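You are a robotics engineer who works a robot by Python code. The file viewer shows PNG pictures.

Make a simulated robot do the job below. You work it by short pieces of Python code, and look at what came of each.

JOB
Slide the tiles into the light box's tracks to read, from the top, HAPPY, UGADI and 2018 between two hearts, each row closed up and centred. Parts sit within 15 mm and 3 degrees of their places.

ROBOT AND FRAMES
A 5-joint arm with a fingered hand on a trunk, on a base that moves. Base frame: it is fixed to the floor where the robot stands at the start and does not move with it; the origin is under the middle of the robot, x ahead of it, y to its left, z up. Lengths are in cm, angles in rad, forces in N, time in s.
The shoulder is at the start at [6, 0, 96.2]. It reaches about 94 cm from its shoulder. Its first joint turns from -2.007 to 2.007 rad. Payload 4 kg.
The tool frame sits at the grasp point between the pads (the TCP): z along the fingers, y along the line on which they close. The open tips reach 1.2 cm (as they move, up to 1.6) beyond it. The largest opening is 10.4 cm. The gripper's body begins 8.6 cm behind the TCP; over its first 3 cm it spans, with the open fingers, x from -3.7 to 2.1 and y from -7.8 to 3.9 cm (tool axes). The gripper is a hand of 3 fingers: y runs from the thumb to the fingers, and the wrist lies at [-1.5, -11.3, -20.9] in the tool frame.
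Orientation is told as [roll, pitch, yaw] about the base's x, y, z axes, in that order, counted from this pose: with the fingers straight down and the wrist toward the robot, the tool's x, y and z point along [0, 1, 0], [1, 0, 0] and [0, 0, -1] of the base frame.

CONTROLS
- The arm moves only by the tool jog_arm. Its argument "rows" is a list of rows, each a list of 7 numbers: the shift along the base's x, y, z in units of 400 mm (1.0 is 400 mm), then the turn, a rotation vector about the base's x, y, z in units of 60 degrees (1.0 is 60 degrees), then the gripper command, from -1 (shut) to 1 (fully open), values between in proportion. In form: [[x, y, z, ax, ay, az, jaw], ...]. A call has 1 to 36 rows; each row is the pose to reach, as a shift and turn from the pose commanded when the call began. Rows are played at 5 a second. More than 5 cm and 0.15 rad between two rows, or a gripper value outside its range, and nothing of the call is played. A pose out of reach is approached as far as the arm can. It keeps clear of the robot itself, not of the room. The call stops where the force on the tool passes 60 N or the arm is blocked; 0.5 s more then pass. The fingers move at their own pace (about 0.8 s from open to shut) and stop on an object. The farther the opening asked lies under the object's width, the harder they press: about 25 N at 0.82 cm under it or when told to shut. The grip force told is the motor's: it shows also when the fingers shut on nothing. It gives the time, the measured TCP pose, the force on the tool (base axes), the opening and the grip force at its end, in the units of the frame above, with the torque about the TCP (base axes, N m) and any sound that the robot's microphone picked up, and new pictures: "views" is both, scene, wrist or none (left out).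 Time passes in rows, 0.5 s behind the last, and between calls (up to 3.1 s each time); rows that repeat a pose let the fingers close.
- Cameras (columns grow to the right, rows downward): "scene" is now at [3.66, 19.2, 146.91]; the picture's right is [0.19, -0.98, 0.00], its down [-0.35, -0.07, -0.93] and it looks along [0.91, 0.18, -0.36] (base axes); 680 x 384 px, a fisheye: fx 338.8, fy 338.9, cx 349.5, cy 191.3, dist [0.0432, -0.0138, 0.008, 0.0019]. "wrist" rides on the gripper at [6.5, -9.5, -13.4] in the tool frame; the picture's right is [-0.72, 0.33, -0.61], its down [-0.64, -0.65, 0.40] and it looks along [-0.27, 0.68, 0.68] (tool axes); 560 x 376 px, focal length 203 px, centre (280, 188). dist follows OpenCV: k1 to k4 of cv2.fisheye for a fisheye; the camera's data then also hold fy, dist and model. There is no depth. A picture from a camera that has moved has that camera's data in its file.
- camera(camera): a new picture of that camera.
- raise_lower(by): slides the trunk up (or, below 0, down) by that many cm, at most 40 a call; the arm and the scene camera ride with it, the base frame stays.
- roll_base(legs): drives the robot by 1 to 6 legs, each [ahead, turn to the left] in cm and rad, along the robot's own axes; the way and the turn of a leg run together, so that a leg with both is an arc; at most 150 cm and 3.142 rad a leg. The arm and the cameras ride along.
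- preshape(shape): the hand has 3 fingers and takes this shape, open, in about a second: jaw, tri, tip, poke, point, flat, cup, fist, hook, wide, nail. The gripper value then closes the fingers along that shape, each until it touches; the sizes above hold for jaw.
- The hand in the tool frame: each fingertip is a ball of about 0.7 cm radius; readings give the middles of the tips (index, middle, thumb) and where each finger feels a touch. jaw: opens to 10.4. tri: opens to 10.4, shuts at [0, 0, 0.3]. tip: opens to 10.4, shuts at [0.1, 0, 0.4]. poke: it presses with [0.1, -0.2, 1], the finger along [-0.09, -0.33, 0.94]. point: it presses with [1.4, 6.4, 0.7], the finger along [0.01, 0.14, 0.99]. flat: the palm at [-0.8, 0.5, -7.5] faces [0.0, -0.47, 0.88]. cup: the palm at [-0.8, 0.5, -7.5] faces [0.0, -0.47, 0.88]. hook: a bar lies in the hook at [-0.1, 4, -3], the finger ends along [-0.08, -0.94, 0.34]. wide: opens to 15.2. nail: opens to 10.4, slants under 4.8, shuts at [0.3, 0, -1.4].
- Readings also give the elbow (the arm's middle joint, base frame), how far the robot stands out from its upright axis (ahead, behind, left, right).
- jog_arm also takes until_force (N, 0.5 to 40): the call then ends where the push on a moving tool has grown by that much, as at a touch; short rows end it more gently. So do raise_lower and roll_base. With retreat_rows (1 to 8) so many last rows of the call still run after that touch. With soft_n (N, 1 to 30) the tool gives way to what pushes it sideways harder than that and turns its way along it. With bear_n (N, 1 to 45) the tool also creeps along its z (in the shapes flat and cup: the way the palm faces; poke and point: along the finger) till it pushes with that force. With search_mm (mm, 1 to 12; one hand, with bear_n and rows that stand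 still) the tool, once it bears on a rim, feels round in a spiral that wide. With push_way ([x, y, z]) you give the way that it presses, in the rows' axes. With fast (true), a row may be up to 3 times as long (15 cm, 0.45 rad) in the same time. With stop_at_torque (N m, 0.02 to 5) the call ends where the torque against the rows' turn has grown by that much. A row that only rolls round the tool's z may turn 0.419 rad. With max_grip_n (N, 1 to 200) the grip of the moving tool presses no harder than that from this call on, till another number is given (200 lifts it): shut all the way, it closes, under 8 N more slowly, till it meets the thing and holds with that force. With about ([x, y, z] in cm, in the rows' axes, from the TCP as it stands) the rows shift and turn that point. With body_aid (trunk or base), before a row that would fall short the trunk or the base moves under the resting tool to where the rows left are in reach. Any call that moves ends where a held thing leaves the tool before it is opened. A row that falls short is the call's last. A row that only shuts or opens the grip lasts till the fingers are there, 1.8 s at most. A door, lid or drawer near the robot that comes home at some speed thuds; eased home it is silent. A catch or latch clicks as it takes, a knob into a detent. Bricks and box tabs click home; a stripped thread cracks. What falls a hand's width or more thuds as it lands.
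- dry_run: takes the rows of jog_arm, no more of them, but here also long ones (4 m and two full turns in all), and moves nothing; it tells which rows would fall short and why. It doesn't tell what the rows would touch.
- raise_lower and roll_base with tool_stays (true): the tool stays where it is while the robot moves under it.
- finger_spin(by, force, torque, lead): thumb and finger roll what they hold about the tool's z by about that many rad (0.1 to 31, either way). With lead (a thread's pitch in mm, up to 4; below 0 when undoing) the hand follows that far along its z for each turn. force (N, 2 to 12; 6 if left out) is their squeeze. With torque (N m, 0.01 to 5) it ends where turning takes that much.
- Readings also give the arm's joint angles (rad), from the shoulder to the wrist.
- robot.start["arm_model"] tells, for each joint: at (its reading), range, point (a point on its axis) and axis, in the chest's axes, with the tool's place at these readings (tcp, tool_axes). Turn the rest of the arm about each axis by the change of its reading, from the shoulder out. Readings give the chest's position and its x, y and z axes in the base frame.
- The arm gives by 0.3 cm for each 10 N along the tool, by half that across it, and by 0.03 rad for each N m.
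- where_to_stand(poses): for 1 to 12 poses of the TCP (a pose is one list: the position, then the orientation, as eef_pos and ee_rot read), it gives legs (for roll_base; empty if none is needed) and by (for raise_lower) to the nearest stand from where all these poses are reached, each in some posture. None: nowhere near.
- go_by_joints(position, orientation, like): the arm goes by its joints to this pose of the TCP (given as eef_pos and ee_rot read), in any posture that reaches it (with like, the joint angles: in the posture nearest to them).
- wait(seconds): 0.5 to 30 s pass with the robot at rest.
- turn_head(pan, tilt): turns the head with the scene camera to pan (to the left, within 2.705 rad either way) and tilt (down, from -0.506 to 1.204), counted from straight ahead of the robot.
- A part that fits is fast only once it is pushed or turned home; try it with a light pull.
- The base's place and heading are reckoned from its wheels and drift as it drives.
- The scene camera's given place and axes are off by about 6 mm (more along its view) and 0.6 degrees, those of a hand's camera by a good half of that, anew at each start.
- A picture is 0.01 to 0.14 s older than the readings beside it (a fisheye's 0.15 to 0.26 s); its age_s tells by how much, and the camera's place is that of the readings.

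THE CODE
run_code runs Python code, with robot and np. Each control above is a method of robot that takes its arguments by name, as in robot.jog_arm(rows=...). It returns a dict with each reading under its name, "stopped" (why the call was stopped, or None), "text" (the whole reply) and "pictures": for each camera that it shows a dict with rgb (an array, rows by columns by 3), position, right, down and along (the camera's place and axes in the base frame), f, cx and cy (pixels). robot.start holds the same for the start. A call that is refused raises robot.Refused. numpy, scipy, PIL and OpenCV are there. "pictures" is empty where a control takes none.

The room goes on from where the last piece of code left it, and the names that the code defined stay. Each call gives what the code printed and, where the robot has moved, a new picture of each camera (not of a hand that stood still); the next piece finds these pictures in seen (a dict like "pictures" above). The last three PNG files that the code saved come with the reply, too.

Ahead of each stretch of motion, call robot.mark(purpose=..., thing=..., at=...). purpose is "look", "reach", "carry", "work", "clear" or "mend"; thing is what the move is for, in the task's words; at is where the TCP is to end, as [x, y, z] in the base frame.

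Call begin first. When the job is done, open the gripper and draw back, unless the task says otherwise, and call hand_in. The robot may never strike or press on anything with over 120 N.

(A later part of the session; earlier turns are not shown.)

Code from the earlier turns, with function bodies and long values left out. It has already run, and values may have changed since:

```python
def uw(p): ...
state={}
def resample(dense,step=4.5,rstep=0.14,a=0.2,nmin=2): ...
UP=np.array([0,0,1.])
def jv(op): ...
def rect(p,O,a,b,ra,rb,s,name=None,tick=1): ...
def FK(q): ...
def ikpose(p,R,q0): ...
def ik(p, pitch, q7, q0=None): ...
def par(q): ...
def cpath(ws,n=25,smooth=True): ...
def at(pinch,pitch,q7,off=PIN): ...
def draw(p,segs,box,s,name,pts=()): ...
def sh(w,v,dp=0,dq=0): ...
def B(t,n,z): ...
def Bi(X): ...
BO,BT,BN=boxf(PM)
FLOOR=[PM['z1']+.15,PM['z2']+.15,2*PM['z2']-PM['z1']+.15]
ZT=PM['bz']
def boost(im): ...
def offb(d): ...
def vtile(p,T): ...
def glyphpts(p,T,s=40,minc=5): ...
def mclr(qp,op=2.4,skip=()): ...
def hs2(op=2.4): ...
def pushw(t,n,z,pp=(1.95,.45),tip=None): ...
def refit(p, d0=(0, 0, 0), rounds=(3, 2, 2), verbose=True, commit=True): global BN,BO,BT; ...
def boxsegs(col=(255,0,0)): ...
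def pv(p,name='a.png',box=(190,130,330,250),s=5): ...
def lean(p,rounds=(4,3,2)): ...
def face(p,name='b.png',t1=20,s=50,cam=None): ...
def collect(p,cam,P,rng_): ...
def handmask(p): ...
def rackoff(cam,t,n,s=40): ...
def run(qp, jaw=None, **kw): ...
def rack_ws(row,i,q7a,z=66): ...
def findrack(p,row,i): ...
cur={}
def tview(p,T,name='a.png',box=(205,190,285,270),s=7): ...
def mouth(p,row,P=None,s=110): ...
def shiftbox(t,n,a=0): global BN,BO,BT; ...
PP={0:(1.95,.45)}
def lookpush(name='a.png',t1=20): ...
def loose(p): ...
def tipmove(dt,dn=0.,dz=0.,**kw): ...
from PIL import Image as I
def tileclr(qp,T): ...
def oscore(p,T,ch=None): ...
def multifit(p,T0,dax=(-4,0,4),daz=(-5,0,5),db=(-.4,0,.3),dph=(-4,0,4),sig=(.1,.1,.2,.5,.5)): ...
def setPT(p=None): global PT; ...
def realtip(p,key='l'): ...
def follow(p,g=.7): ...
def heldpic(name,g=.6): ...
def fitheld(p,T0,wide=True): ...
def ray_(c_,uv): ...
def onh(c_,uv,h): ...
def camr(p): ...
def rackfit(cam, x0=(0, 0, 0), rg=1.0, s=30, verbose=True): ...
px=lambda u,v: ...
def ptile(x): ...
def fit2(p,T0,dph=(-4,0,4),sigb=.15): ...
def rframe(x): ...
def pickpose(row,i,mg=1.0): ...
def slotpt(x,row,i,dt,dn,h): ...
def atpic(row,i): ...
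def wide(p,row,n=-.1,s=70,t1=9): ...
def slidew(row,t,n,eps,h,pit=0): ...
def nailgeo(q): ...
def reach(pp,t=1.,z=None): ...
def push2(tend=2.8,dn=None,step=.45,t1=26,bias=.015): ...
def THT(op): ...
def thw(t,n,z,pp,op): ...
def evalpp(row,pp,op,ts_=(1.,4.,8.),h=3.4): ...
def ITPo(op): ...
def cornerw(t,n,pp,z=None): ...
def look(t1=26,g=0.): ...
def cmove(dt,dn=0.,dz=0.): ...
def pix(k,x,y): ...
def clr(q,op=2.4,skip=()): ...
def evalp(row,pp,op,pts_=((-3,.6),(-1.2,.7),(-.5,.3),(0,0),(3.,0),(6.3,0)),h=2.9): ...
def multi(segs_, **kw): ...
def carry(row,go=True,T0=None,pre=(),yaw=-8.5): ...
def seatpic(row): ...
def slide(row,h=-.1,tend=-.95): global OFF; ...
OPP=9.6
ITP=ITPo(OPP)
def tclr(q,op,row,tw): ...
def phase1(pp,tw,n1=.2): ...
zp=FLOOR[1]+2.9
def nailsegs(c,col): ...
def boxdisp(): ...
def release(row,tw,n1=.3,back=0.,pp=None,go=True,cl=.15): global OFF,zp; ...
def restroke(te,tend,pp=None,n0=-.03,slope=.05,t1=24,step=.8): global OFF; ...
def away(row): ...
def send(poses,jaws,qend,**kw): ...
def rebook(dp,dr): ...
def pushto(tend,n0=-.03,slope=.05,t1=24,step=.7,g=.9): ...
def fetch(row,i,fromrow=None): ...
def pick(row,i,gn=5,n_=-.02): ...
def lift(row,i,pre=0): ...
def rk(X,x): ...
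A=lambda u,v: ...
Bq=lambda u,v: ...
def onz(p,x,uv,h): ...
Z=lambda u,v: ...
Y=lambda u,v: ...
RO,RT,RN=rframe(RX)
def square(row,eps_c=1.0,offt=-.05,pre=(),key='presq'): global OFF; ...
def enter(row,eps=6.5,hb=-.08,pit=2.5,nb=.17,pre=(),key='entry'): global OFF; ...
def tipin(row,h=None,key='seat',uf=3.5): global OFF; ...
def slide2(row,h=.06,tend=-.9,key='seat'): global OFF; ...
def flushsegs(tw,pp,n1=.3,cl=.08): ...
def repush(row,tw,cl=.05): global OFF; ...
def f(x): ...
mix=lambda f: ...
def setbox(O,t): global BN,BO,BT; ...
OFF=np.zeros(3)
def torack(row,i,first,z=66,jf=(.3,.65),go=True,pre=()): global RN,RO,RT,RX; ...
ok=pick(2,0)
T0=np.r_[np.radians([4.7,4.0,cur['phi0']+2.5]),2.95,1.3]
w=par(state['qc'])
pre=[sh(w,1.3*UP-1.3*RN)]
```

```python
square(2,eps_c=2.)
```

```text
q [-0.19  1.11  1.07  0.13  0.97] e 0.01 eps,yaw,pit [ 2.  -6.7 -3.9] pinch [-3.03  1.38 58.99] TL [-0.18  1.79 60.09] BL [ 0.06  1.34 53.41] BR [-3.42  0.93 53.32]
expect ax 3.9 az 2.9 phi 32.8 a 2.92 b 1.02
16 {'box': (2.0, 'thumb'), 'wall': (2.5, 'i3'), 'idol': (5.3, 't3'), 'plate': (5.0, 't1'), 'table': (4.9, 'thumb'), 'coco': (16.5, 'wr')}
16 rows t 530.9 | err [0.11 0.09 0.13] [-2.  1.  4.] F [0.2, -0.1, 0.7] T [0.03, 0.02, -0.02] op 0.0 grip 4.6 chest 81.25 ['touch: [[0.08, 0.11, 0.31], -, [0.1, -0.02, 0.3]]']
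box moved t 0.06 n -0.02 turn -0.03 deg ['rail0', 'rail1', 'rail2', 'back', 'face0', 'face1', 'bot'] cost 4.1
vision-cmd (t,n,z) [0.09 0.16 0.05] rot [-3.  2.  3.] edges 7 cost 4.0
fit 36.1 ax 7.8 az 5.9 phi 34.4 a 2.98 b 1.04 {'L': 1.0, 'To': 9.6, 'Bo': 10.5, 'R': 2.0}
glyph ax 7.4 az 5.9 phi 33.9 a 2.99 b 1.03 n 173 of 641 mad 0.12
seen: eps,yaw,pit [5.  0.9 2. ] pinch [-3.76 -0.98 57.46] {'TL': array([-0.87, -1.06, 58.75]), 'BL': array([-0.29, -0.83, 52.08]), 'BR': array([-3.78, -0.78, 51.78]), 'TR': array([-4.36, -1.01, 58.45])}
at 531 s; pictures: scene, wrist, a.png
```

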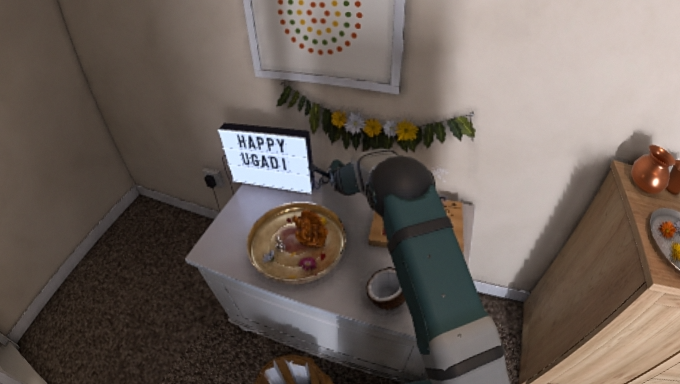

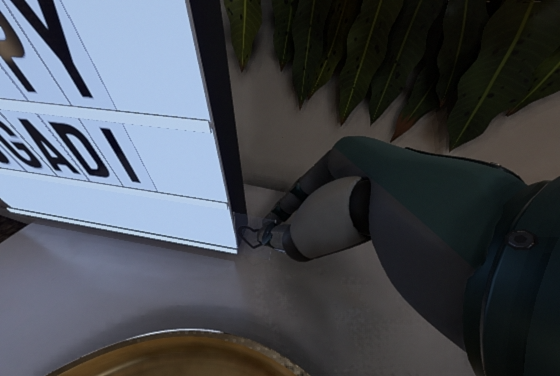

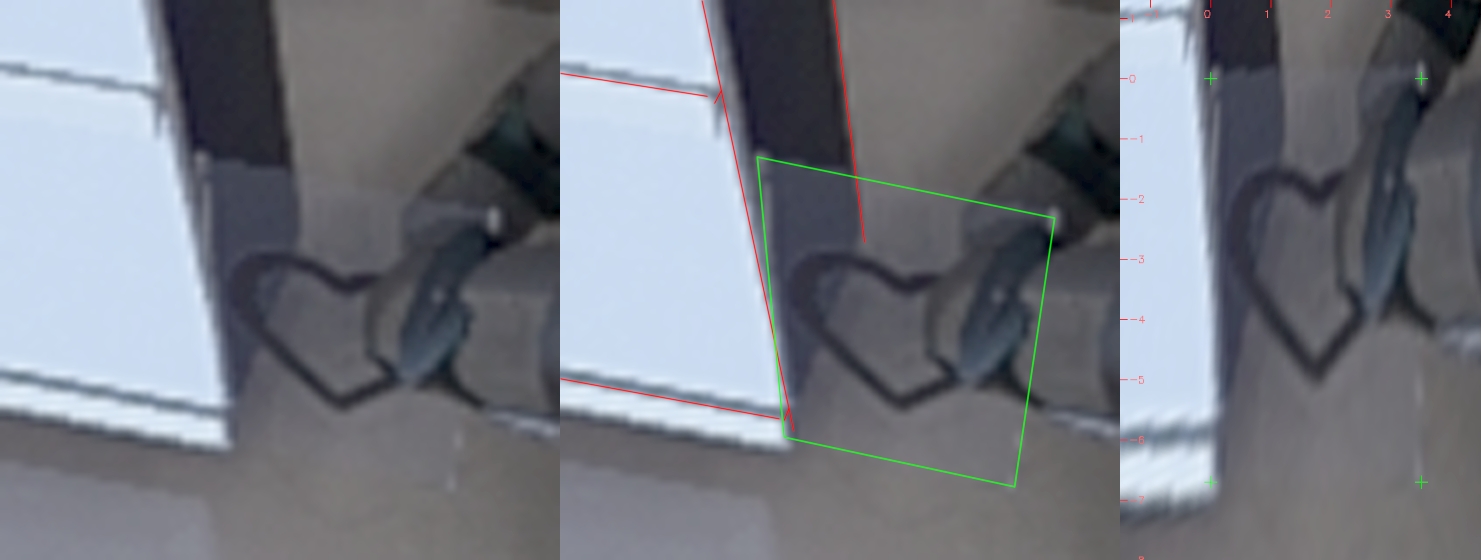

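```python
enter(2,hb=-.05)
```

```text
q [-0.19  1.1   1.24 -0.15  0.94] e 0.01 eps,yaw,pit [6.5 0.1 2.5] pinch [-3.18 -0.18 56.64] TL [-0.33 -0.23 58.01] BL [ 0.43  0.06 51.36] BR [-3.05  0.07 50.96]
7 rows t 532.5 | err [ 0.09  0.14 -0.12] [-8. -1.  6.] F [-0.2, 0.9, 0.0] T [-0.03, -0.01, 0.0] op 0.0 grip 4.0 chest 81.25 ['touch: [[0.05, 0.19, 0.31], -, [0.12, 0.1, 0.27]]']
box moved t -0.01 n -0.09 turn -0.04 deg ['rail0', 'rail1', 'rail2', 'back', 'face0', 'face1', 'bot'] cost 3.8
vision-cmd (t,n,z) [ 0.08  0.12 -0.05] rot [-7. -1.  6.] edges 7 cost 4.0
fit 39.2 ax 9.0 az 7.4 phi 32.7 a 2.87 b 1.11 {'L': 3.9, 'To': 8.5, 'Bo': 9.1, 'R': 1.9}
glyph ax 7.9 az 7.2 phi 33.0 a 2.97 b 1.09 n 169 of 641 mad 0.13
free seen: eps,yaw,pit [6.2 0.5 2.8] pinch [-3.1  -0.02 56.59] {'TL': array([-0.24, -0.1 , 57.94]), 'BL': array([ 0.48,  0.22, 51.29]), 'BR': array([-3.  ,  0.25, 50.91]), 'TR': array([-3.72, -0.07, 57.57])}
seen: eps,yaw,pit [7.6 2.  2. ] pinch [-3.1  -0.02 56.59] {'TL': array([-0.35, -0.16, 58.06]), 'BL': array([ 0.54,  0.07, 51.43]), 'BR': array([-2.93,  0.19, 50.97]), 'TR': array([-3.81, -0.04, 57.61])}
bottom edge over floor at the mouth -0.09 (free -0.21)
at 533 s; pictures: scene, wrist, a.png, b.png
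```

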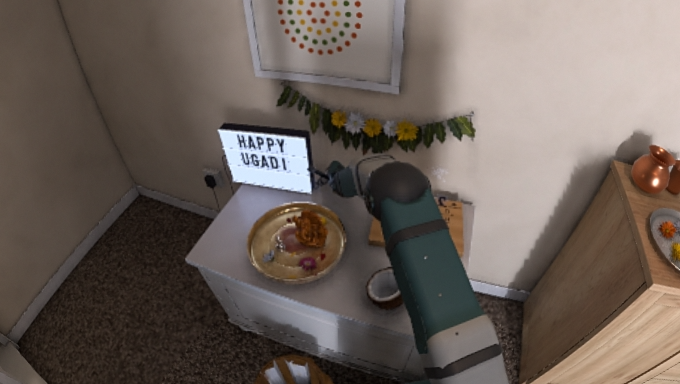

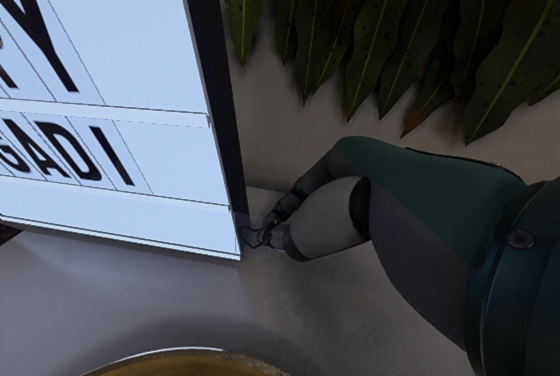

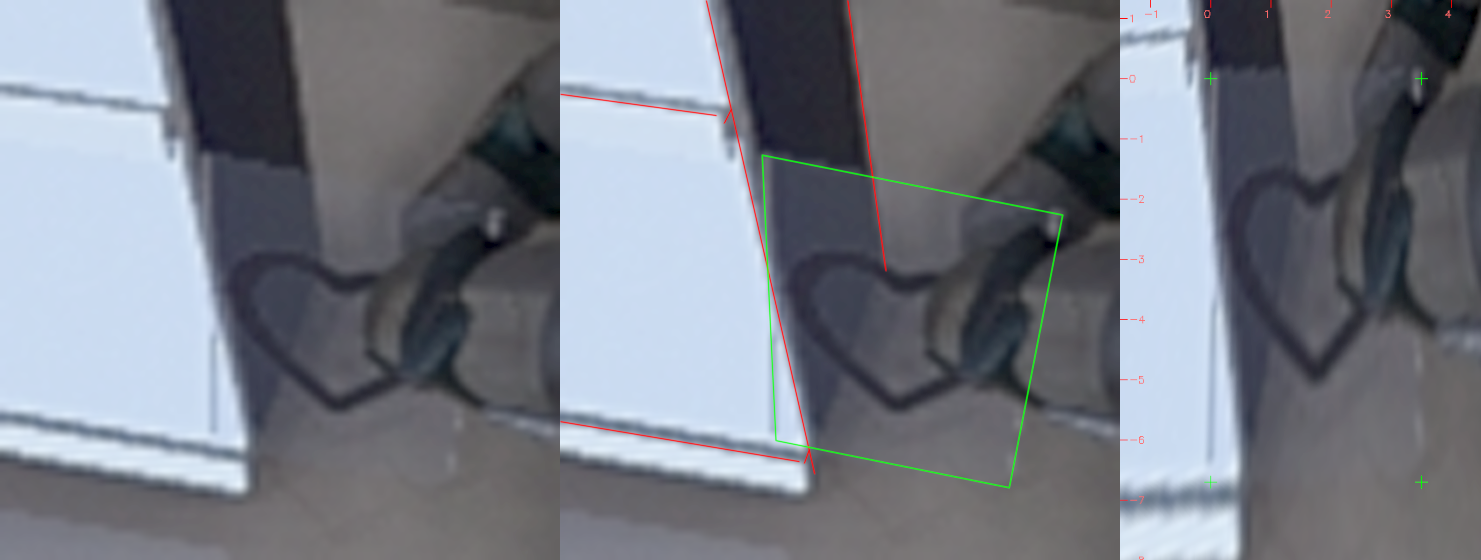

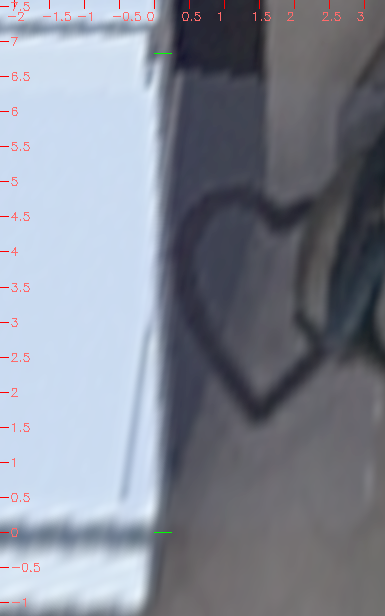

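```python
tipin(2)
```

```text
q [-0.19  1.11  1.21 -0.08  0.94] e 0.01 eps,yaw,pit [ 5.3 -0.2  0.3] pinch [-3.12 -0.05 56.67] TL [-0.24 -0.04 57.97] BL [ 0.38 -0.01 51.3 ] BR [-3.11 -0.02 50.98]
q [-0.2   1.12  1.16 -0.01  0.89] e 0.01 eps,yaw,pit [2.8 1.9 0. ] pinch [-2.42 -0.04 56.85] TL [ 0.51 -0.14 58.03] BL [ 0.83 -0.14 51.34] BR [-2.66 -0.02 51.17]
5 rows t 533.9 | err [-0.09 -0.01 -0.25] [-10.   0.   6.] F [0.0, 0.2, 1.8] T [0.02, 0.02, -0.01] op 0.0 grip 3.9 chest 81.25 ['touch: [[0.06, 0.15, 0.32], -, [0.08, 0.01, 0.3]]']
box moved t -0.05 n -0.05 turn 0.05 deg ['rail0', 'rail1', 'rail2', 'back', 'face0', 'face1', 'bot'] cost 4.9
vision-cmd (t,n,z) [ 0.01  0.08 -0.09] rot [-8. -2.  7.] edges 7 cost 5.0
fit 48.3 ax 7.1 az 4.7 phi 33.5 a 2.89 b 1.10 {'L': 11.5, 'To': 9.2, 'Bo': 8.8, 'R': 1.9}
glyph ax 9.0 az 6.5 phi 33.9 a 2.94 b 1.21 n 188 of 641 mad 0.19
free seen: eps,yaw,pit [2.5 2.3 0.3] pinch [-2.39  0.06 56.76] {'TL': array([ 0.54, -0.07, 57.92]), 'BL': array([ 0.83, -0.03, 51.23]), 'BR': array([-2.66,  0.11, 51.08]), 'TR': array([-2.96,  0.08, 57.77])}
seen: eps,yaw,pit [2.9 2.5 0.8] pinch [-2.39  0.06 56.76] {'TL': array([ 0.46, -0.09, 58.06]), 'BL': array([ 0.8 ,  0.01, 51.37]), 'BR': array([-2.69,  0.17, 51.19]), 'TR': array([-3.03,  0.07, 57.88])}
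bottom edge over floor at the mouth -0.12 (free -0.25)
at 534 s; pictures: scene, wrist, a.png, b.png
```

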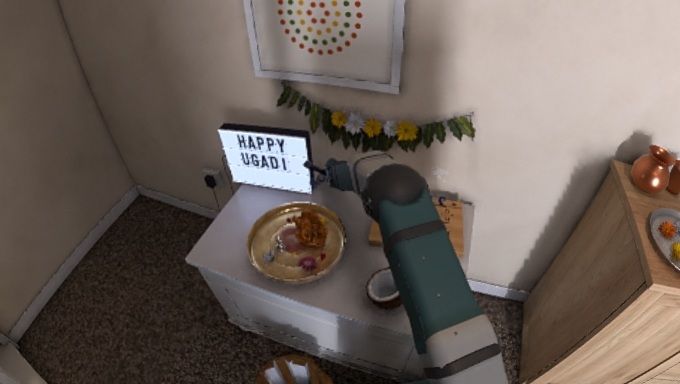

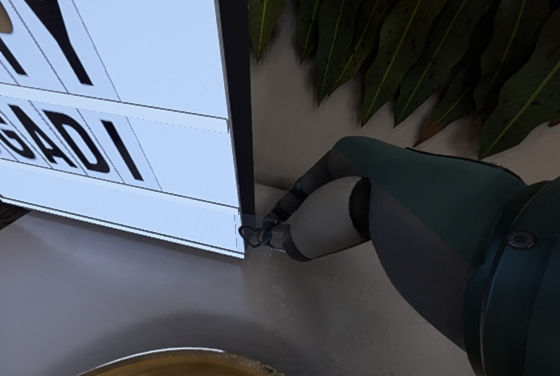

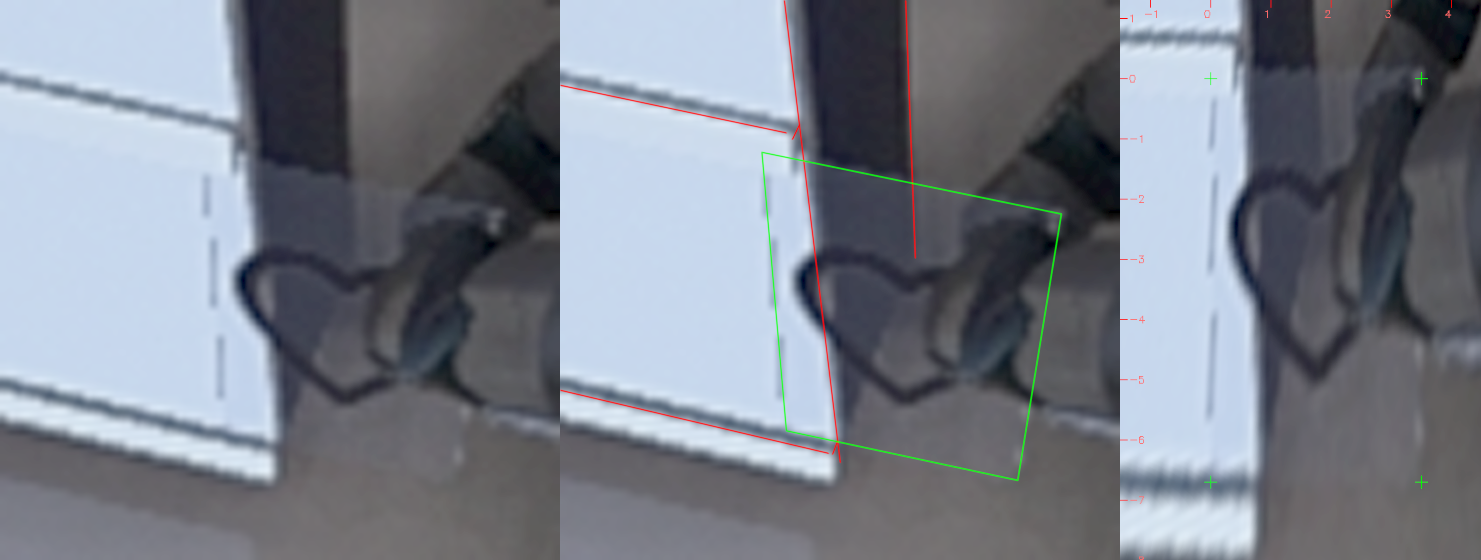

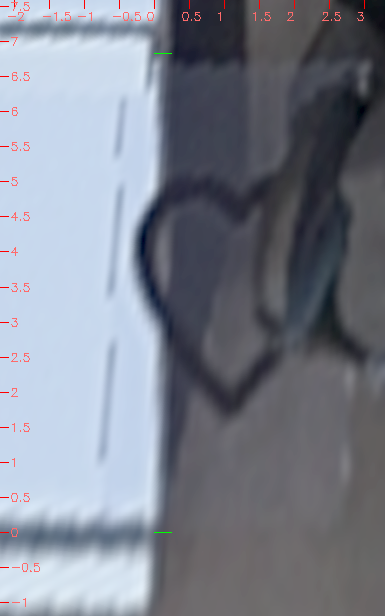

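```python
slide2(2,h=cur['h'][1]+.15,tend=-.92)
```

```text
q [-0.2   1.12  1.16 -0.01  0.9 ] e 0.01 eps,yaw,pit [2.9 2.  0. ] pinch [-2.25 -0.04 56.92] TL [ 0.67 -0.14 58.11] BL [ 1.01 -0.14 51.42] BR [-2.49 -0.02 51.24]
q [-0.22  1.14  1.11  0.02  0.88] e 0.01 eps,yaw,pit [2.4 3.2 0. ] pinch [-0.93 -0.11 57.05] TL [ 2.   -0.28 58.21] BL [ 2.28 -0.28 51.51] BR [-1.21 -0.08 51.37]
7 rows t 535.5 | err [ 0.01 -0.06 -0.01] [-3. -1.  3.] F [-0.3, -0.3, -0.7] T [0.01, 0.01, 0.01] op 0.0 grip 4.0 chest 81.25 ['touch: [[0.11, 0.08, 0.33], -, [0.08, -0.12, 0.29]]']
box moved t -0.12 n -0.03 turn -0.06 deg ['rail0', 'rail1', 'rail2', 'back', 'face0', 'face1', 'bot'] cost 5.9
vision-cmd (t,n,z) [-0.04  0.11 -0.  ] rot [-2. -2.  2.] edges 7 cost 6.1
seen: eps,yaw,pit [2.4 3.3 0.2] pinch [-0.88 -0.01 57.  ] {'TL': array([ 2.05, -0.19, 58.16]), 'BL': array([ 2.33, -0.17, 51.47]), 'BR': array([-1.16,  0.03, 51.32]), 'TR': array([-1.44,  0.01, 58.01])}
at 536 s; pictures: scene, wrist, a.png, b.png
```

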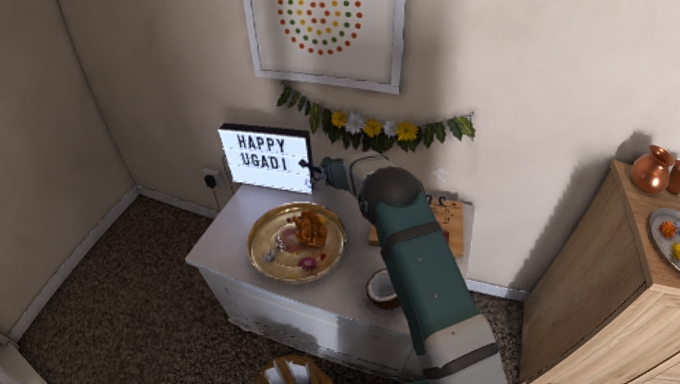

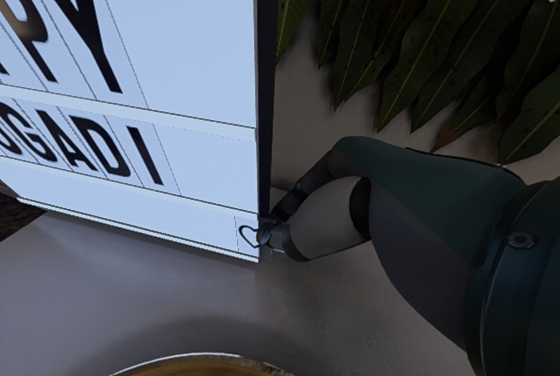

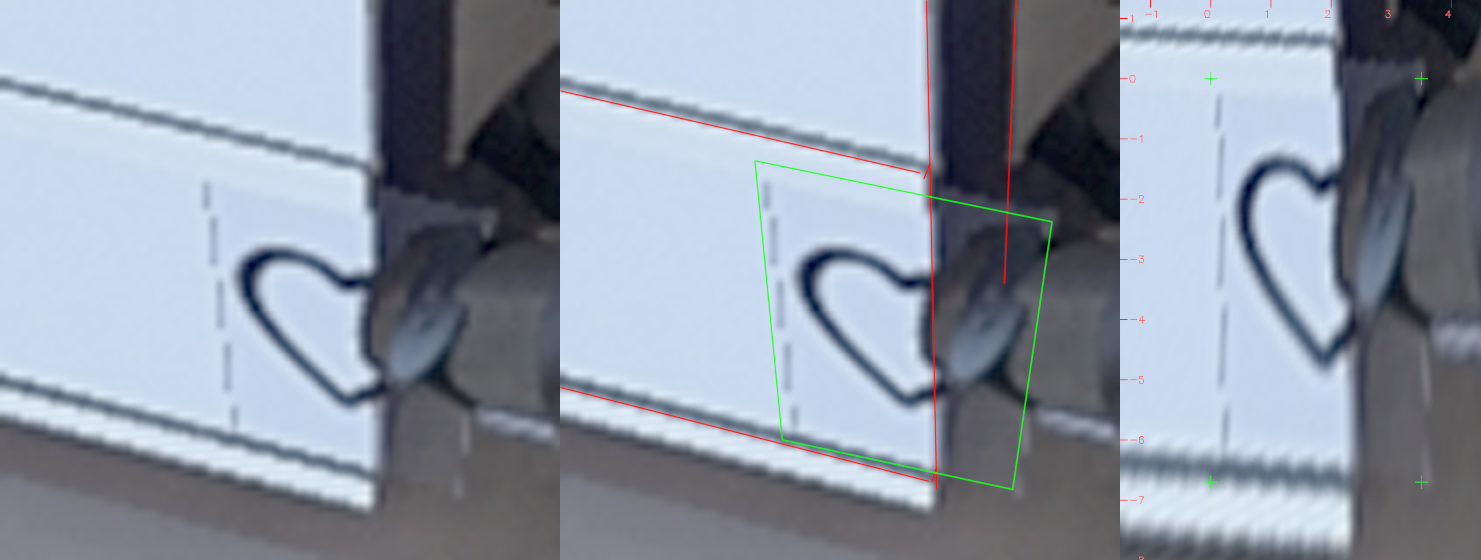

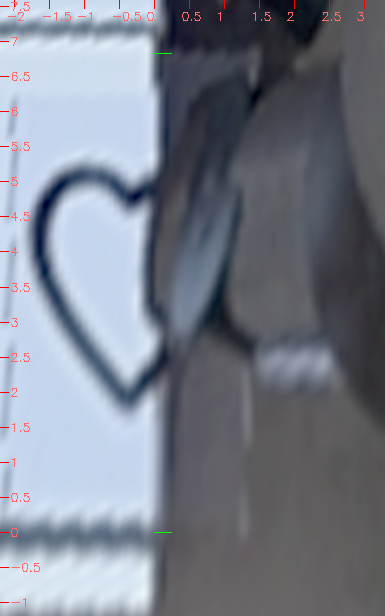

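```python
def flushsegs(tw,pp,n1=.3,cl=.05):
    g=nailgeo(ik(pushw(-.8,-.4,zp,pp)[:3],*pp)[0]);dp=g[0];ex=g[2]
    w2=[pushw(tw-.7,n1,zp,pp),pushw(-ex-cl,-.02,zp,pp)]
    w3=[pushw(-ex-.4,-.18,zp,pp),pushw(-ex-.35,-dp[1]+.22,zp,pp),pushw(-dp[0]-.55,-dp[1]-.04,zp,pp)]
    return [dict(ws=w2,step=.4,hold=1),dict(ws=w3,step=.35)]
def release(row,tw,n1=.3,pp=None,go=True,cl=.05):
    global OFF,zp
    setPT();OFF=.03*BN;zp=FLOOR[row]+(2.9 if row<2 else 3.9);w0=par(state['qc']);pp=pp or PP[row];cur['pp']=pp
    wS=pushw(tw-1.6,n1+.05,zp,pp);wm=sh(w0,-1.9*BT-.2*BN)
    ppm=(wm[3:]+wS[3:])/2;wmid=at(B(tw-2.2,.9,zp+1.4),*ppm,ITPo(6.5))
    sg=[dict(jaw=jv(2.8),hold=1),dict(ws=[wm,wmid,wS],step=2.2,rstep=.145,jaw=jv(OPP),jf=(.15,.8))]+flushsegs(tw,pp,n1,cl)
    qs,n_=multi(sg,dry=True);k=24;c_=mclr(qs[k:],7.,skip=('i1',));c2=mclr(qs[k+20:],OPP,skip=('i1',));print(n_,c_,c2,min(tclr(q,OPP,row,tw)[0] for q in qs[k+10:k+52]))
    assert min(v[0] for v in list(c_.values())+list(c2.values()))>.1
    if not go:return
    robot.mark(purpose='work',thing='let go of the tile and push it along its track',at=[float(x) for x in FK(qs[-1])[0]])
    r=multi(sg);look(t1=24,g=.7);boxdisp()
release(2,-1.45,go=False)
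```

```text
33 {'box': (0.5, 'i2'), 'wall': (5.0, 'i3'), 'idol': (2.4, 'cam'), 'plate': (1.5, 'thumb'), 'table': (4.3, 'thumb'), 'coco': (17.8, 'fore')} {'box': (0.3, 'i2'), 'wall': (6.5, 'palm'), 'idol': (2.4, 'cam'), 'plate': (1.1, 'thumb'), 'table': (4.1, 'thumb'), 'coco': (18.8, 'cam')} (0.01, 'i2')
at 536 s; pictures: none, as the robot has not moved
```

```python
def relsegs(row,tw,n1=.3,pp=None,cl=.05,gap=1.6,mid=(2.2,.9,1.4)):
    global OFF,zp
    setPT();OFF=.03*BN;zp=FLOOR[row]+(2.9 if row<2 else 3.9);w0=par(state['qc']);pp=pp or PP[row];cur['pp']=pp
    wS=pushw(tw-gap,n1+.05,zp,pp);wm=sh(w0,-1.9*BT-.2*BN)
    ppm=(wm[3:]+wS[3:])/2;wmid=at(B(tw-mid[0],mid[1],zp+mid[2]),*ppm,ITPo(6.5))
    return [dict(jaw=jv(2.8),hold=1),dict(ws=[wm,wmid,wS],step=2.2,rstep=.145,jaw=jv(OPP),jf=(.15,.8))]+flushsegs(tw,pp,n1,cl)
def relrows(sg):
    out=[];q0=state['qc'].copy();state['qc']=q0
    qp=cpath(sg[1]['ws']);poses,fr=resample([FK(q) for q in qp],sg[1]['step'],sg[1]['rstep']);q=qp[0]
    for (P_,R),f in zip(poses,fr):
        q=ikpose(P_,R,q);out.append((q,2.8+(OPP-2.8)*np.clip((f-.15)/.65,0,1)))
    return out
sg=relsegs(2,-1.45)
for q,op in relrows(sg):
    P_,R=FK(q);c_=clr(q,op);print('%.1f'%op,Bi(P_+R@ITPo(op)).round(1),tclr(q,op,2,-1.45),c_['box'],c_['plate'],c_['idol'])
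w=pushw(-1.45-.68,.3,zp,PP[2]);print(tclr(ik(w[:3],*w[3:])[0],OPP,2,-1.45))
```

```text
2.8 [-1.4  1.9 56.9] [(1.34, 'thumb'), (1.67, 'i1')] (1.6, 'i1') (4.4, 't1') (5.4, 'p3')
3.0 [-2.4  1.9 56.9] [(1.53, 'thumb'), (2.02, 't1')] (2.2, 'thumb') (4.3, 't1') (5.7, 'p3')
5.1 [-3.8  2.4 56.9] [(3.37, 'thumb'), (3.38, 'i1')] (3.9, 'i1') (3.2, 'thumb') (5.6, 't3')
5.8 [-4.4  2.1 56.9] [(3.57, 'i1'), (4.58, 'i2')] (4.4, 'i1') (2.4, 'thumb') (5.1, 't2')
6.3 [-4.5  2.  57. ] [(3.42, 'i1'), (4.29, 'i2')] (4.3, 'i1') (2.0, 'thumb') (4.7, 't2')
6.7 [-4.3  1.9 57. ] [(3.11, 'i1'), (3.87, 'i2')] (4.0, 'i1') (1.7, 'thumb') (4.5, 't2')
7.1 [-4.   1.8 57. ] [(2.72, 'i1'), (3.37, 'i2')] (3.6, 'i1') (1.5, 'thumb') (4.4, 't2')
7.5 [-3.7  1.8 56.9] [(2.28, 'i1'), (2.83, 'i2')] (3.0, 'i2') (1.5, 'thumb') (4.3, 't2')
7.9 [-3.4  1.7 56.9] [(1.82, 'i1'), (2.29, 'i2')] (2.5, 'i2') (1.5, 'thumb') (4.2, 'cam')
8.4 [-3.1  1.6 56.8] [(1.4, 'i1'), (1.8, 'i2')] (1.9, 'i2') (1.8, 'thumb') (3.8, 'cam')
9.0 [-2.8  1.5 56.7] [(1.03, 'i1'), (1.34, 'i2')] (1.5, 'i2') (2.2, 'thumb') (3.4, 'cam')
9.5 [-2.5  1.4 56.5] [(0.67, 'i1'), (0.88, 'i2')] (1.2, 'i2') (2.9, 'thumb') (3.1, 'cam')
9.6 [-2.5  1.1 56.3] [(0.34, 'i1'), (0.43, 'i2')] (1.0, 'i2') (3.7, 'thumb') (2.8, 'cam')
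9.6 [-2.6  0.9 56. ] [(0.09, 'i2'), (0.13, 'i1')] (1.0, 'i2') (4.7, 'thumb') (2.6, 'cam')
9.6 [-2.7  0.6 55.7] [(0.03, 'i2'), (0.12, 'i1')] (1.0, 'i2') (5.7, 't1') (2.7, 'cam')
9.6 [-2.9  0.4 55.5] [(0.19, 'i2'), (0.25, 'i1')] (1.2, 'i2') (6.4, 't1') (2.9, 'cam')
9.6 [-3.   0.4 55.4] [(0.36, 'i2'), (0.37, 'i1')] (1.4, 'i2') (6.2, 'i2') (3.1, 'cam')
9.6 [-3.   0.3 55.3] [(0.42, 'i1'), (0.42, 'i2')] (1.4, 'i2') (6.1, 'i2') (3.2, 'cam')
[(-0.36, 'i1'), (0.29, 'i2')]
at 536 s; pictures: none, as the robot has not moved
```

```python
for pp in [(2.15,-.45),(2.2,-.6),(2.1,-.8),(2.45,-.7),(2.5,-.8),(2.52,-.92),(2.55,-1.0),(2.4,-.6),(2.45,-.55)]:
    w=pushw(-.75,-.02,zp,pp);q=ik(w[:3],*w[3:])[0];g=nailgeo(q);M=g[4];h=hs2(OPP)
    print(pp,'ramp %.0f'%g[1],'ex %.2f'%g[2],'z',M[:,2].round(2),'y',M[:,1].round(2),'i1',(M@(np.array(h['i1'][0])-ITP)).round(2),'i2',(M@(np.array(h['i2'][0])-ITP)).round(2),clr(q,OPP)['box'],clr(q,OPP)['idol'],clr(q,OPP)['plate'])
print(hs2(OPP)['i1'],hs2(OPP)['i2'],ITP)
```

```text
(2.15, -0.45) ramp 48 ex 0.73 z [-0.01  0.45 -0.89] y [0.78 0.56 0.27] i1 [ 0.04 -0.75  1.28] i2 [ 0.01 -1.74  2.85] (0.3, 'i1') (-2.3, 'cam') (0.7, 't1')
(2.2, -0.6) ramp 55 ex 0.74 z [-0.09  0.48 -0.87] y [0.86 0.48 0.18] i1 [ 0.14 -0.79  1.25] i2 [ 0.23 -1.83  2.78] (0.3, 'i1') (-2.3, 'cam') (1.8, 't1')
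(2.1, -0.8) ramp 61 ex 0.71 z [-0.1   0.64 -0.77] y [0.92 0.35 0.18] i1 [ 0.14 -1.01  1.08] i2 [ 0.22 -2.31  2.4 ] (0.5, 'i1') (-1.9, 'cam') (2.0, 't2')
(2.45, -0.7) ramp 53 ex 0.74 z [-0.24  0.34 -0.91] y [ 0.9   0.43 -0.07] i1 [ 0.35 -0.59  1.31] i2 [ 0.69 -1.37  2.96] (-0.0, 'i1') (1.3, 'cam') (3.7, 'thumb')
(2.5, -0.8) ramp 52 ex 0.72 z [-0.28  0.36 -0.89] y [ 0.92  0.36 -0.15] i1 [ 0.41 -0.61  1.29] i2 [ 0.81 -1.41  2.91] (-0.0, 'i1') (2.1, 'cam') (4.9, 'thumb')
(2.52, -0.92) ramp 53 ex 0.68 z [-0.31  0.41 -0.86] y [ 0.94  0.27 -0.21] i1 [ 0.43 -0.68  1.24] i2 [ 0.87 -1.56  2.82] (0.0, 'i1') (2.5, 'cam') (5.9, 'i2')
(2.55, -1.0) ramp 53 ex 0.65 z [-0.32  0.43 -0.84] y [ 0.94  0.2  -0.26] i1 [ 0.46 -0.71  1.22] i2 [ 0.91 -1.62  2.77] (0.1, 'i1') (3.1, 'cam') (5.8, 'i2')
(2.4, -0.6) ramp 51 ex 0.75 z [-0.19  0.33 -0.92] y [0.87 0.5  0.  ] i1 [ 0.29 -0.57  1.34] i2 [ 0.55 -1.34  3.01] (0.0, 'i1') (0.6, 'cam') (2.6, 'thumb')
(2.45, -0.55) ramp 48 ex 0.76 z [-0.2   0.27 -0.94] y [ 0.85  0.53 -0.03] i1 [ 0.31 -0.48  1.37] i2 [ 0.59 -1.14  3.08] (-0.1, 'i1') (1.6, 'cam') (2.5, 'thumb')
((0.1, np.float64(5.438461538461539), -1.1), 0.75) ((0.2, np.float64(5.2846153846153845), np.float64(-2.946153846153846)), 0.9) [0.02 5.47 0.38]
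at 536 s; pictures: none, as the robot has not moved
```

```python
def rel2segs(tw,pp=None,cl=.05,h2=3.6):
    global OFF,zp
    row=2;setPT();OFF=.08*BN+.03*BT;F=FLOOR[row];zp=F+h2;w0=par(state['qc']);pp=pp or PP[row];cur['pp']=pp;o=tuple(w0[3:]);op0=2.6
    tip=lambda t,n,z,o_,op:at(B(t,n,z)-OFF,*o_,ITPo(op))
    g0=nailgeo(state['qc']);ex=g0[2];g=nailgeo(ik(pushw(-.8,-.4,zp,pp)[:3],*pp)[0]);dp=g[0]
    mix=lambda f:np.array(o)*(1-f)+np.array(pp)*f
    s1=dict(ws=[tip(tw-.9,1.8,F+5.0,o,op0),tip(tw-1.25,.8,F+4.0,o,op0),tip(tw-.95,.25,F+3.5,o,op0)],step=.9)
    s2=dict(ws=[tip(-ex-cl,0.,F+3.4,o,op0)],step=.4,hold=1)
    s3=dict(ws=[tip(-1.7,0.,F+3.7,mix(.05),op0),tip(-2.7,.1,zp+1.1,mix(.5),6.3),tip(-2.1,-.6,zp+.2,mix(.97),OPP)],step=2.2,rstep=.145,jaw=jv(OPP),jf=(.12,.8))
    OFF=.03*BN;s4=dict(ws=[pushw(-dp[0]-.55,-dp[1]-.04,zp,pp)],step=.5)
    print('lead %.2f'%ex,'nail',dp.round(2),'ramp %.0f'%g[1])
    return [dict(jaw=jv(op0),hold=1),s1,s2,s3,s4]
def segrows(sg):
    out=[];q0=state['qc'].copy();op=lambda j:(j+1)/2*10.4;j0=state['jaw']
    for s_ in sg:
        j1=s_.get('jaw',j0);jf=s_.get('jf',(0,.67))
        if s_.get('ws'):
            qp=cpath(s_['ws']);poses,fr=resample([FK(q) for q in qp],s_.get('step',4.5),s_.get('rstep',.14));q=qp[0]
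            for (P_,R),f in zip(poses,fr):q=ikpose(P_,R,q);out.append((q,op(j0+(j1-j0)*np.clip((f-jf[0])/(jf[1]-jf[0]),0,1))))
            state['qc']=qp[-1]
        j0=j1
    state['qc']=q0;return out
print(jv(2.6),jv(9.6));sg=rel2segs(-1.45)
for q,op in segrows(sg):
    P_,R=FK(q);c_=clr(q,op);print('%.1f'%op,Bi(P_+R@ITPo(op)).round(2),tclr(q,op,2,-1.45)[0],c_['box'],c_['plate'],c_['idol'],c_['table'])
print(multi(sg,dry=True)[1])
```

```text
-0.5 0.846153846153846
lead 0.70 nail [0.26 0.83] ramp 53
2.6 [-1.45  1.85 56.81] (1.16, 'thumb') (1.5, 'thumb') (4.5, 't1') (5.5, 'p3') (5.2, 'thumb')
2.6 [-2.17  1.85 56.59] (1.18, 'thumb') (1.9, 'thumb') (4.4, 't1') (5.5, 'p3') (4.9, 'thumb')
2.6 [-2.56  1.41 56.15] (1.69, 'thumb') (2.4, 'thumb') (3.7, 't1') (5.1, 'p3') (4.5, 'thumb')
2.6 [-2.72  0.89 55.63] (1.73, 'i1') (2.8, 'i1') (3.0, 't1') (4.6, 'p3') (4.0, 'thumb')
2.6 [-2.58  0.39 55.12] (1.39, 'i1') (2.7, 'i1') (2.3, 't1') (3.9, 'p3') (3.5, 'thumb')
2.6 [-2.42  0.18 54.95] (1.17, 'i1') (2.5, 'i1') (2.0, 't1') (3.7, 'p3') (3.3, 'thumb')
2.6 [-2.27  0.16 54.93] (1.02, 'i1') (2.4, 'i1') (2.0, 't1') (3.6, 'p3') (3.3, 'thumb')
2.6 [-1.93  0.11 54.91] (0.68, 'i1') (2.0, 'i1') (2.0, 't1') (3.4, 'p3') (3.3, 'thumb')
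2.6 [-1.59  0.05 54.89] (0.35, 'i1') (1.7, 'i1') (1.9, 't1') (3.2, 'p3') (3.2, 'thumb')
2.6 [-1.25  0.   54.87] (0.02, 'i1') (1.4, 'i1') (1.9, 't1') (3.1, 'p3') (3.2, 'thumb')
2.6 [-0.91 -0.05 54.85] (-0.27, 'i1') (1.0, 'i1') (1.8, 't1') (2.9, 'p3') (3.2, 'thumb')
2.6 [-0.77 -0.07 54.85] (-0.37, 'i1') (0.9, 'i1') (1.8, 't1') (2.9, 'p3') (3.2, 'thumb')
2.6 [-1.04 -0.06 54.93] (-0.2, 'i1') (1.1, 'i1') (1.8, 't1') (3.1, 'p3') (3.3, 'thumb')
4.8 [-1.78  1.02 55.19] (0.93, 'i1') (1.8, 'i1') (1.1, 'thumb') (3.7, 'p3') (3.3, 'thumb')
5.3 [-2.2   1.06 55.44] (1.15, 'i1') (2.1, 'i1') (0.8, 'thumb') (3.8, 't3') (3.4, 'thumb')
5.8 [-2.5   1.06 55.72] (1.25, 'i1') (2.2, 'i1') (0.5, 'thumb') (3.9, 't2') (3.4, 'thumb')
6.4 [-2.61  1.01 55.93] (1.16, 'i1') (2.2, 'i1') (0.4, 'thumb') (3.6, 't2') (3.4, 'thumb')
7.0 [-2.57  0.94 56.09] (0.94, 'i1') (2.0, 'i2') (0.4, 'thumb') (3.4, 't2') (3.4, 'thumb')
7.6 [-2.42  0.88 56.19] (0.65, 'i1') (1.6, 'i2') (0.5, 'thumb') (3.3, 't2') (3.5, 'thumb')
8.1 [-2.23  0.83 56.24] (0.35, 'i1') (1.2, 'i2') (0.7, 'thumb') (3.4, 't2') (3.6, 'thumb')
8.7 [-2.04  0.78 56.24] (0.06, 'i1') (0.9, 'i2') (1.0, 'thumb') (3.1, 'cam') (3.8, 'thumb')
9.2 [-1.84  0.67 56.18] (-0.25, 'i1') (0.6, 'i2') (1.5, 'thumb') (2.9, 'cam') (4.0, 'thumb')
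9.6 [-1.72  0.45 56.04] (-0.6, 'i1') (0.4, 'i2') (2.3, 'thumb') (2.6, 'cam') (4.3, 'thumb')
9.6 [-1.78  0.09 55.85] (-0.47, 'i1') (0.4, 'i2') (3.2, 'thumb') (2.4, 'cam') (4.7, 'thumb')
9.6 [-1.89 -0.25 55.62] (-0.05, 'i1') (0.7, 'i2') (4.1, 'thumb') (2.3, 'cam') (5.1, 'thumb')
9.6 [-2.01 -0.49 55.42] (0.26, 'i1') (1.0, 'i2') (4.8, 'thumb') (2.3, 'cam') (5.2, 'i1')
9.6 [-2.09 -0.63 55.29] (0.45, 'i1') (1.2, 'i2') (5.3, 'thumb') (2.4, 'cam') (5.0, 'i1')
9.6 [-2.12 -0.67 55.25] (0.51, 'i1') (1.3, 'i2') (5.3, 'i1') (2.4, 'cam') (5.0, 'i1')
9.6 [-1.87 -0.71 55.21] (0.53, 'i1') (1.2, 'i1') (5.2, 'i1') (2.3, 'cam') (4.9, 'i1')
9.6 [-1.46 -0.78 55.15] (0.61, 'i1') (1.0, 'i1') (5.1, 'i1') (2.2, 'cam') (4.9, 'i1')
9.6 [-1.05 -0.85 55.08] (0.69, 'i1') (0.9, 'i1') (5.1, 'i1') (2.2, 'cam') (4.8, 'i1')
9.6 [-0.81 -0.89 55.05] (0.74, 'i1') (0.9, 'i1') (5.0, 'i1') (2.1, 'cam') (4.8, 'i1')
34
at 536 s; pictures: none, as the robot has not moved
```

```python
def rel2segs(tw,pp=None,cl=.05,h2=3.7):
    global OFF,zp
    row=2;setPT();OFF=.08*BN+.03*BT;F=FLOOR[row];zp=F+h2;w0=par(state['qc']);pp=pp or PP[row];cur['pp']=pp;o=tuple(w0[3:]);op0=2.6
    tip=lambda t,n,z,o_,op:at(B(t,n,z)-OFF,*o_,ITPo(op))
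    g0=nailgeo(state['qc']);ex=g0[2];g=nailgeo(ik(pushw(-.8,-.4,zp,pp)[:3],*pp)[0]);dp=g[0]
    mix=lambda f:np.array(o)*(1-f)+np.array(pp)*f
    s1=dict(ws=[tip(tw-.9,1.8,F+5.0,o,op0),tip(tw-1.25,.8,F+4.0,o,op0),tip(tw-.95,.25,F+3.6,o,op0)],step=1.1)
    s2=dict(ws=[tip(-ex-cl,0.,F+3.5,o,op0)],step=.4,hold=1)
    s3=dict(ws=[tip(-1.6,0.,F+3.9,mix(.04),op0),tip(-2.9,.1,zp+1.7,mix(.5),6.),tip(-2.0,-.65,zp+.2,mix(.98),OPP)],step=2.2,rstep=.145,jaw=jv(OPP),jf=(.33,.97))
    OFF=.03*BN;s4=dict(ws=[pushw(-dp[0]-.55,-dp[1]-.04,zp,pp)],step=.55)
    return [dict(jaw=jv(op0),hold=1),s1,s2,s3,s4]
def release2(tw,go=True,verbose=False,**kw):
    sg=rel2segs(tw,**kw);rows_=segrows(sg);cs=[clr(q,op) for q,op in rows_];c_={k:min(c[k] for c in cs) for k in cs[0]};n_=multi(sg,dry=True)[1];print(n_,c_)
    if verbose:
        for (q,op),c in zip(rows_,cs):P_,R=FK(q);print('%.1f'%op,Bi(P_+R@ITPo(op)).round(2),c['box'],c['plate'],c['idol'])
    if not go:return
    assert min(v[0] for v in c_.values())>.55 and n_<=36
    robot.mark(purpose='work',thing='let go of the tile and push it along its track',at=[float(x) for x in FK(rows_[-1][0])[0]])
    r=multi(sg);look(t1=24,g=.7);boxdisp()
release2(-1.45,go=False,verbose=True)
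```

```text
32 {'box': (0.6, 'i2'), 'wall': (4.9, 'i3'), 'idol': (2.2, 'cam'), 'plate': (1.5, 'thumb'), 'table': (3.3, 'thumb'), 'coco': (16.4, 'fore')}
2.6 [-1.58  1.87 56.78] (1.5, 'thumb') (4.5, 't1') (5.5, 'p3')
2.6 [-2.37  1.73 56.45] (2.1, 'thumb') (4.2, 't1') (5.4, 'p3')
2.6 [-2.67  1.13 55.86] (2.7, 'thumb') (3.4, 't1') (4.8, 'p3')
2.6 [-2.64  0.5  55.26] (2.8, 'i1') (2.5, 't1') (4.1, 't3')
2.6 [-2.42  0.18 55.05] (2.5, 'i1') (2.1, 't1') (3.7, 't3')
2.6 [-2.27  0.16 55.03] (2.4, 'i1') (2.1, 't1') (3.6, 'p3')
2.6 [-1.93  0.11 55.01] (2.0, 'i1') (2.0, 't1') (3.5, 'p3')
2.6 [-1.59  0.05 54.99] (1.7, 'i1') (2.0, 't1') (3.3, 'p3')
2.6 [-1.25  0.   54.97] (1.4, 'i1') (1.9, 't1') (3.1, 'p3')
2.6 [-0.91 -0.05 54.95] (1.0, 'i1') (1.9, 't1') (3.0, 'p3')
2.6 [-0.77 -0.07 54.95] (0.9, 'i1') (1.9, 't1') (2.9, 'p3')
2.6 [-1.05 -0.06 55.08] (1.1, 'i1') (1.9, 't1') (3.2, 'p3')
2.7 [-1.72 -0.04 55.4 ] (1.7, 'i1') (2.0, 't1') (3.8, 't3')
3.2 [-2.26  0.02 55.75] (2.1, 'i1') (1.9, 'thumb') (4.1, 't3')
3.8 [-2.71  0.07 56.14] (2.4, 'i1') (1.7, 'thumb') (4.1, 't3')
4.4 [-2.94  0.08 56.47] (2.4, 'i2') (1.6, 'thumb') (4.1, 't2')
5.0 [-3.01  0.09 56.7 ] (2.2, 'i2') (1.5, 'thumb') (4.0, 't2')
5.6 [-2.96  0.1  56.84] (1.9, 'i2') (1.6, 'thumb') (4.0, 't2')
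6.2 [-2.86  0.14 56.86] (1.5, 'i2') (1.7, 'thumb') (4.0, 't2')
6.8 [-2.73  0.16 56.79] (1.2, 'i2') (2.0, 'thumb') (3.7, 'cam')
7.4 [-2.58  0.13 56.66] (0.9, 'i2') (2.3, 'thumb') (3.4, 'cam')
8.0 [-2.41  0.03 56.47] (0.8, 'i2') (2.9, 'thumb') (3.1, 'cam')
8.5 [-2.24 -0.13 56.22] (0.6, 'i2') (3.6, 'thumb') (2.8, 'cam')
9.1 [-2.07 -0.33 55.89] (0.8, 'i2') (4.4, 'thumb') (2.5, 'cam')
9.6 [-1.95 -0.51 55.59] (1.0, 'i2') (5.1, 'thumb') (2.5, 'cam')
9.6 [-2.   -0.67 55.41] (1.2, 'i2') (5.3, 'i1') (2.5, 'cam')
9.6 [-2.02 -0.72 55.35] (1.3, 'i2') (5.3, 'i1') (2.5, 'cam')
9.6 [-1.66 -0.77 55.29] (1.1, 'i1') (5.2, 'i1') (2.4, 'cam')
9.6 [-1.16 -0.84 55.2 ] (0.9, 'i1') (5.1, 'i1') (2.3, 'cam')
9.6 [-0.81 -0.89 55.15] (0.9, 'i1') (5.1, 'i1') (2.2, 'cam')
at 536 s; pictures: none, as the robot has not moved
```

```python
release2(-1.45)
```

```text
32 {'box': (0.6, 'i2'), 'wall': (4.9, 'i3'), 'idol': (2.2, 'cam'), 'plate': (1.5, 'thumb'), 'table': (3.3, 'thumb'), 'coco': (16.4, 'fore')}
32 rows t 543.1 | err [ 0.08  0.02 -0.03] [-3.  2.  3.] F [-0.3, -0.3, -0.8] T [0.0, -0.01, -0.01] op 9.31 grip 0.0 chest 81.25 []
box moved t -0.03 n 0.09 turn 0.19 deg ['rail0', 'rail1', 'rail2', 'left1', 'left2', 'bot'] cost 10.3
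vision-cmd (t,n,z) [ 0.05  0.12 -0.  ] rot [-2.  1.  4.] edges 6 cost 10.4
nail corner [-0.45 -0.04 54.74] by reading [-0.45 -0.06 54.82] tips [0.   5.45 0.3 ]
box from start: end t -0.02 n -0.54, middle t -0.13 n 0.19, turn -2.8
at 543 s; pictures: scene, wrist, a.png
```

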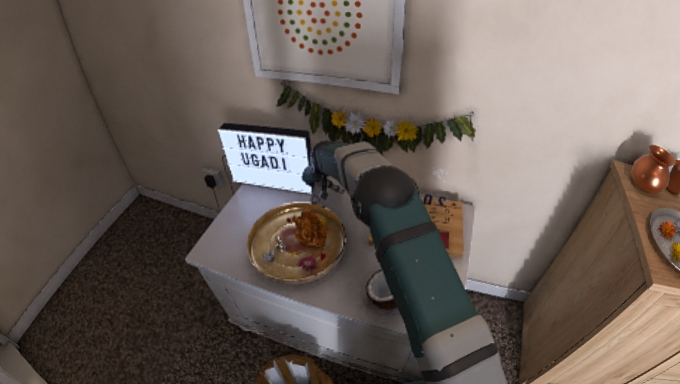

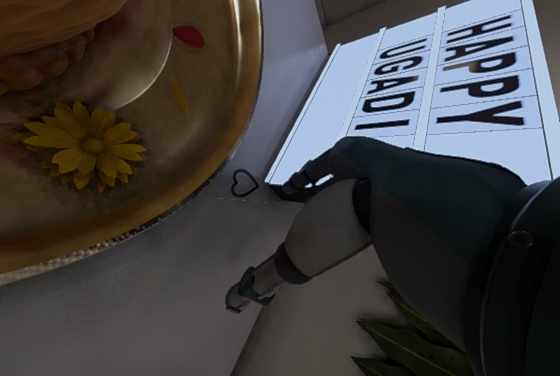

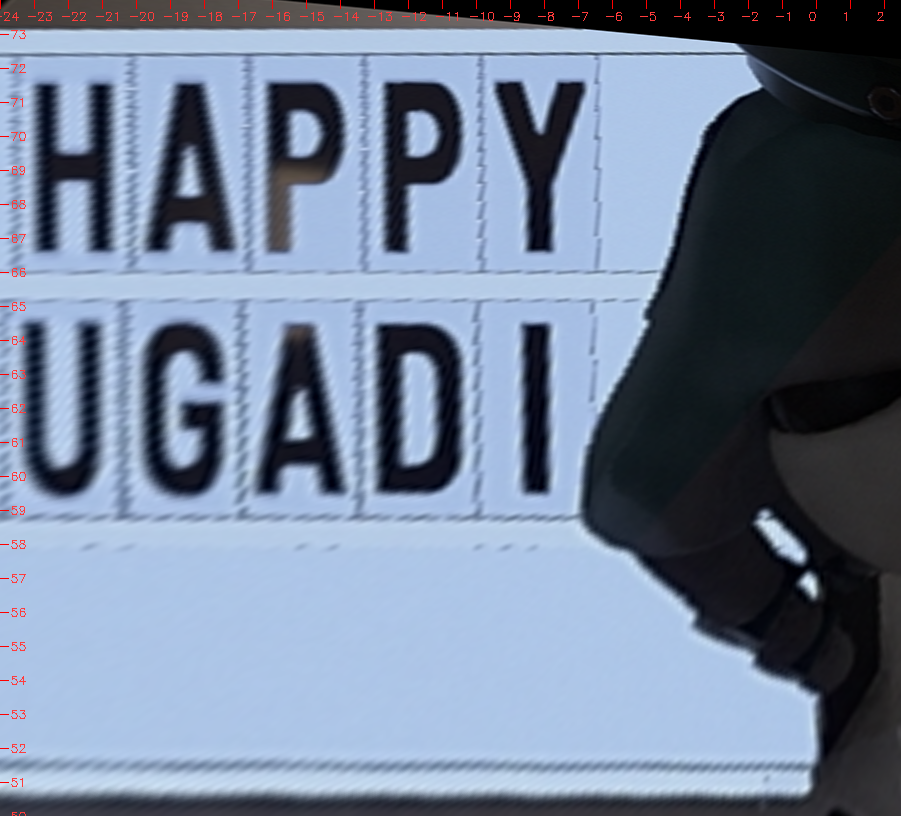

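```python
p=cur['push']
I.fromarray(boost(draw(p['lcam'],[],(190,135,310,225),10,None))).save('a.png')
im=rect(p['lcam'],B(0,0,ZT+.1),-BT,BN,(-9,7),(-11,3),60,'b.png',1)
im=np.array(I.open('b.png'));I.fromarray(boost(im)).save('b.png')
s=seen['scene'];I.fromarray(boost(draw(s,[],(270,160,350,230),10,None))).save('c.png');print(state['r']['text'])
```

```text
time: 543.1
eef_pos: [136.29, 8.79, 56.59]
ee_rot: [-0.495, 0.212, 0.621]
force: [-0.3, -0.3, -0.8]
torque: [0.0, -0.01, -0.01]
opening: 9.31
finger_force: 0.0
shape: tip
fingertips: [[0.0, 5.45, 0.3], [-0.81, -0.37, -4.63], [0.01, -5.6, 0.35]]
joint angles: [-0.257, 1.117, 0.0, 0.993, 0.0, 0.408, -0.925]
elbow: [93.51, 14.53, 93.05]
joints allow a turn about the tool's z of: [0.0, 0.0]
trunk travel left (down, up): [-32.6, 66.4]
robot x, y, heading: [55.93, 19.5, -0.345]
stands out: [83.8, 28.6, 32.6, 32.6]
chest position: [55.62, 19.4, 81.25]
chest axes: [[0.9411, -0.338, 0.0], [0.338, 0.9411, -0.0002], [0.0, 0.0002, 1.0]]
head pan, tilt: [-0.101, 0.75]
stops so far: 1
at 543 s; pictures: a.png, b.png, c.png
```

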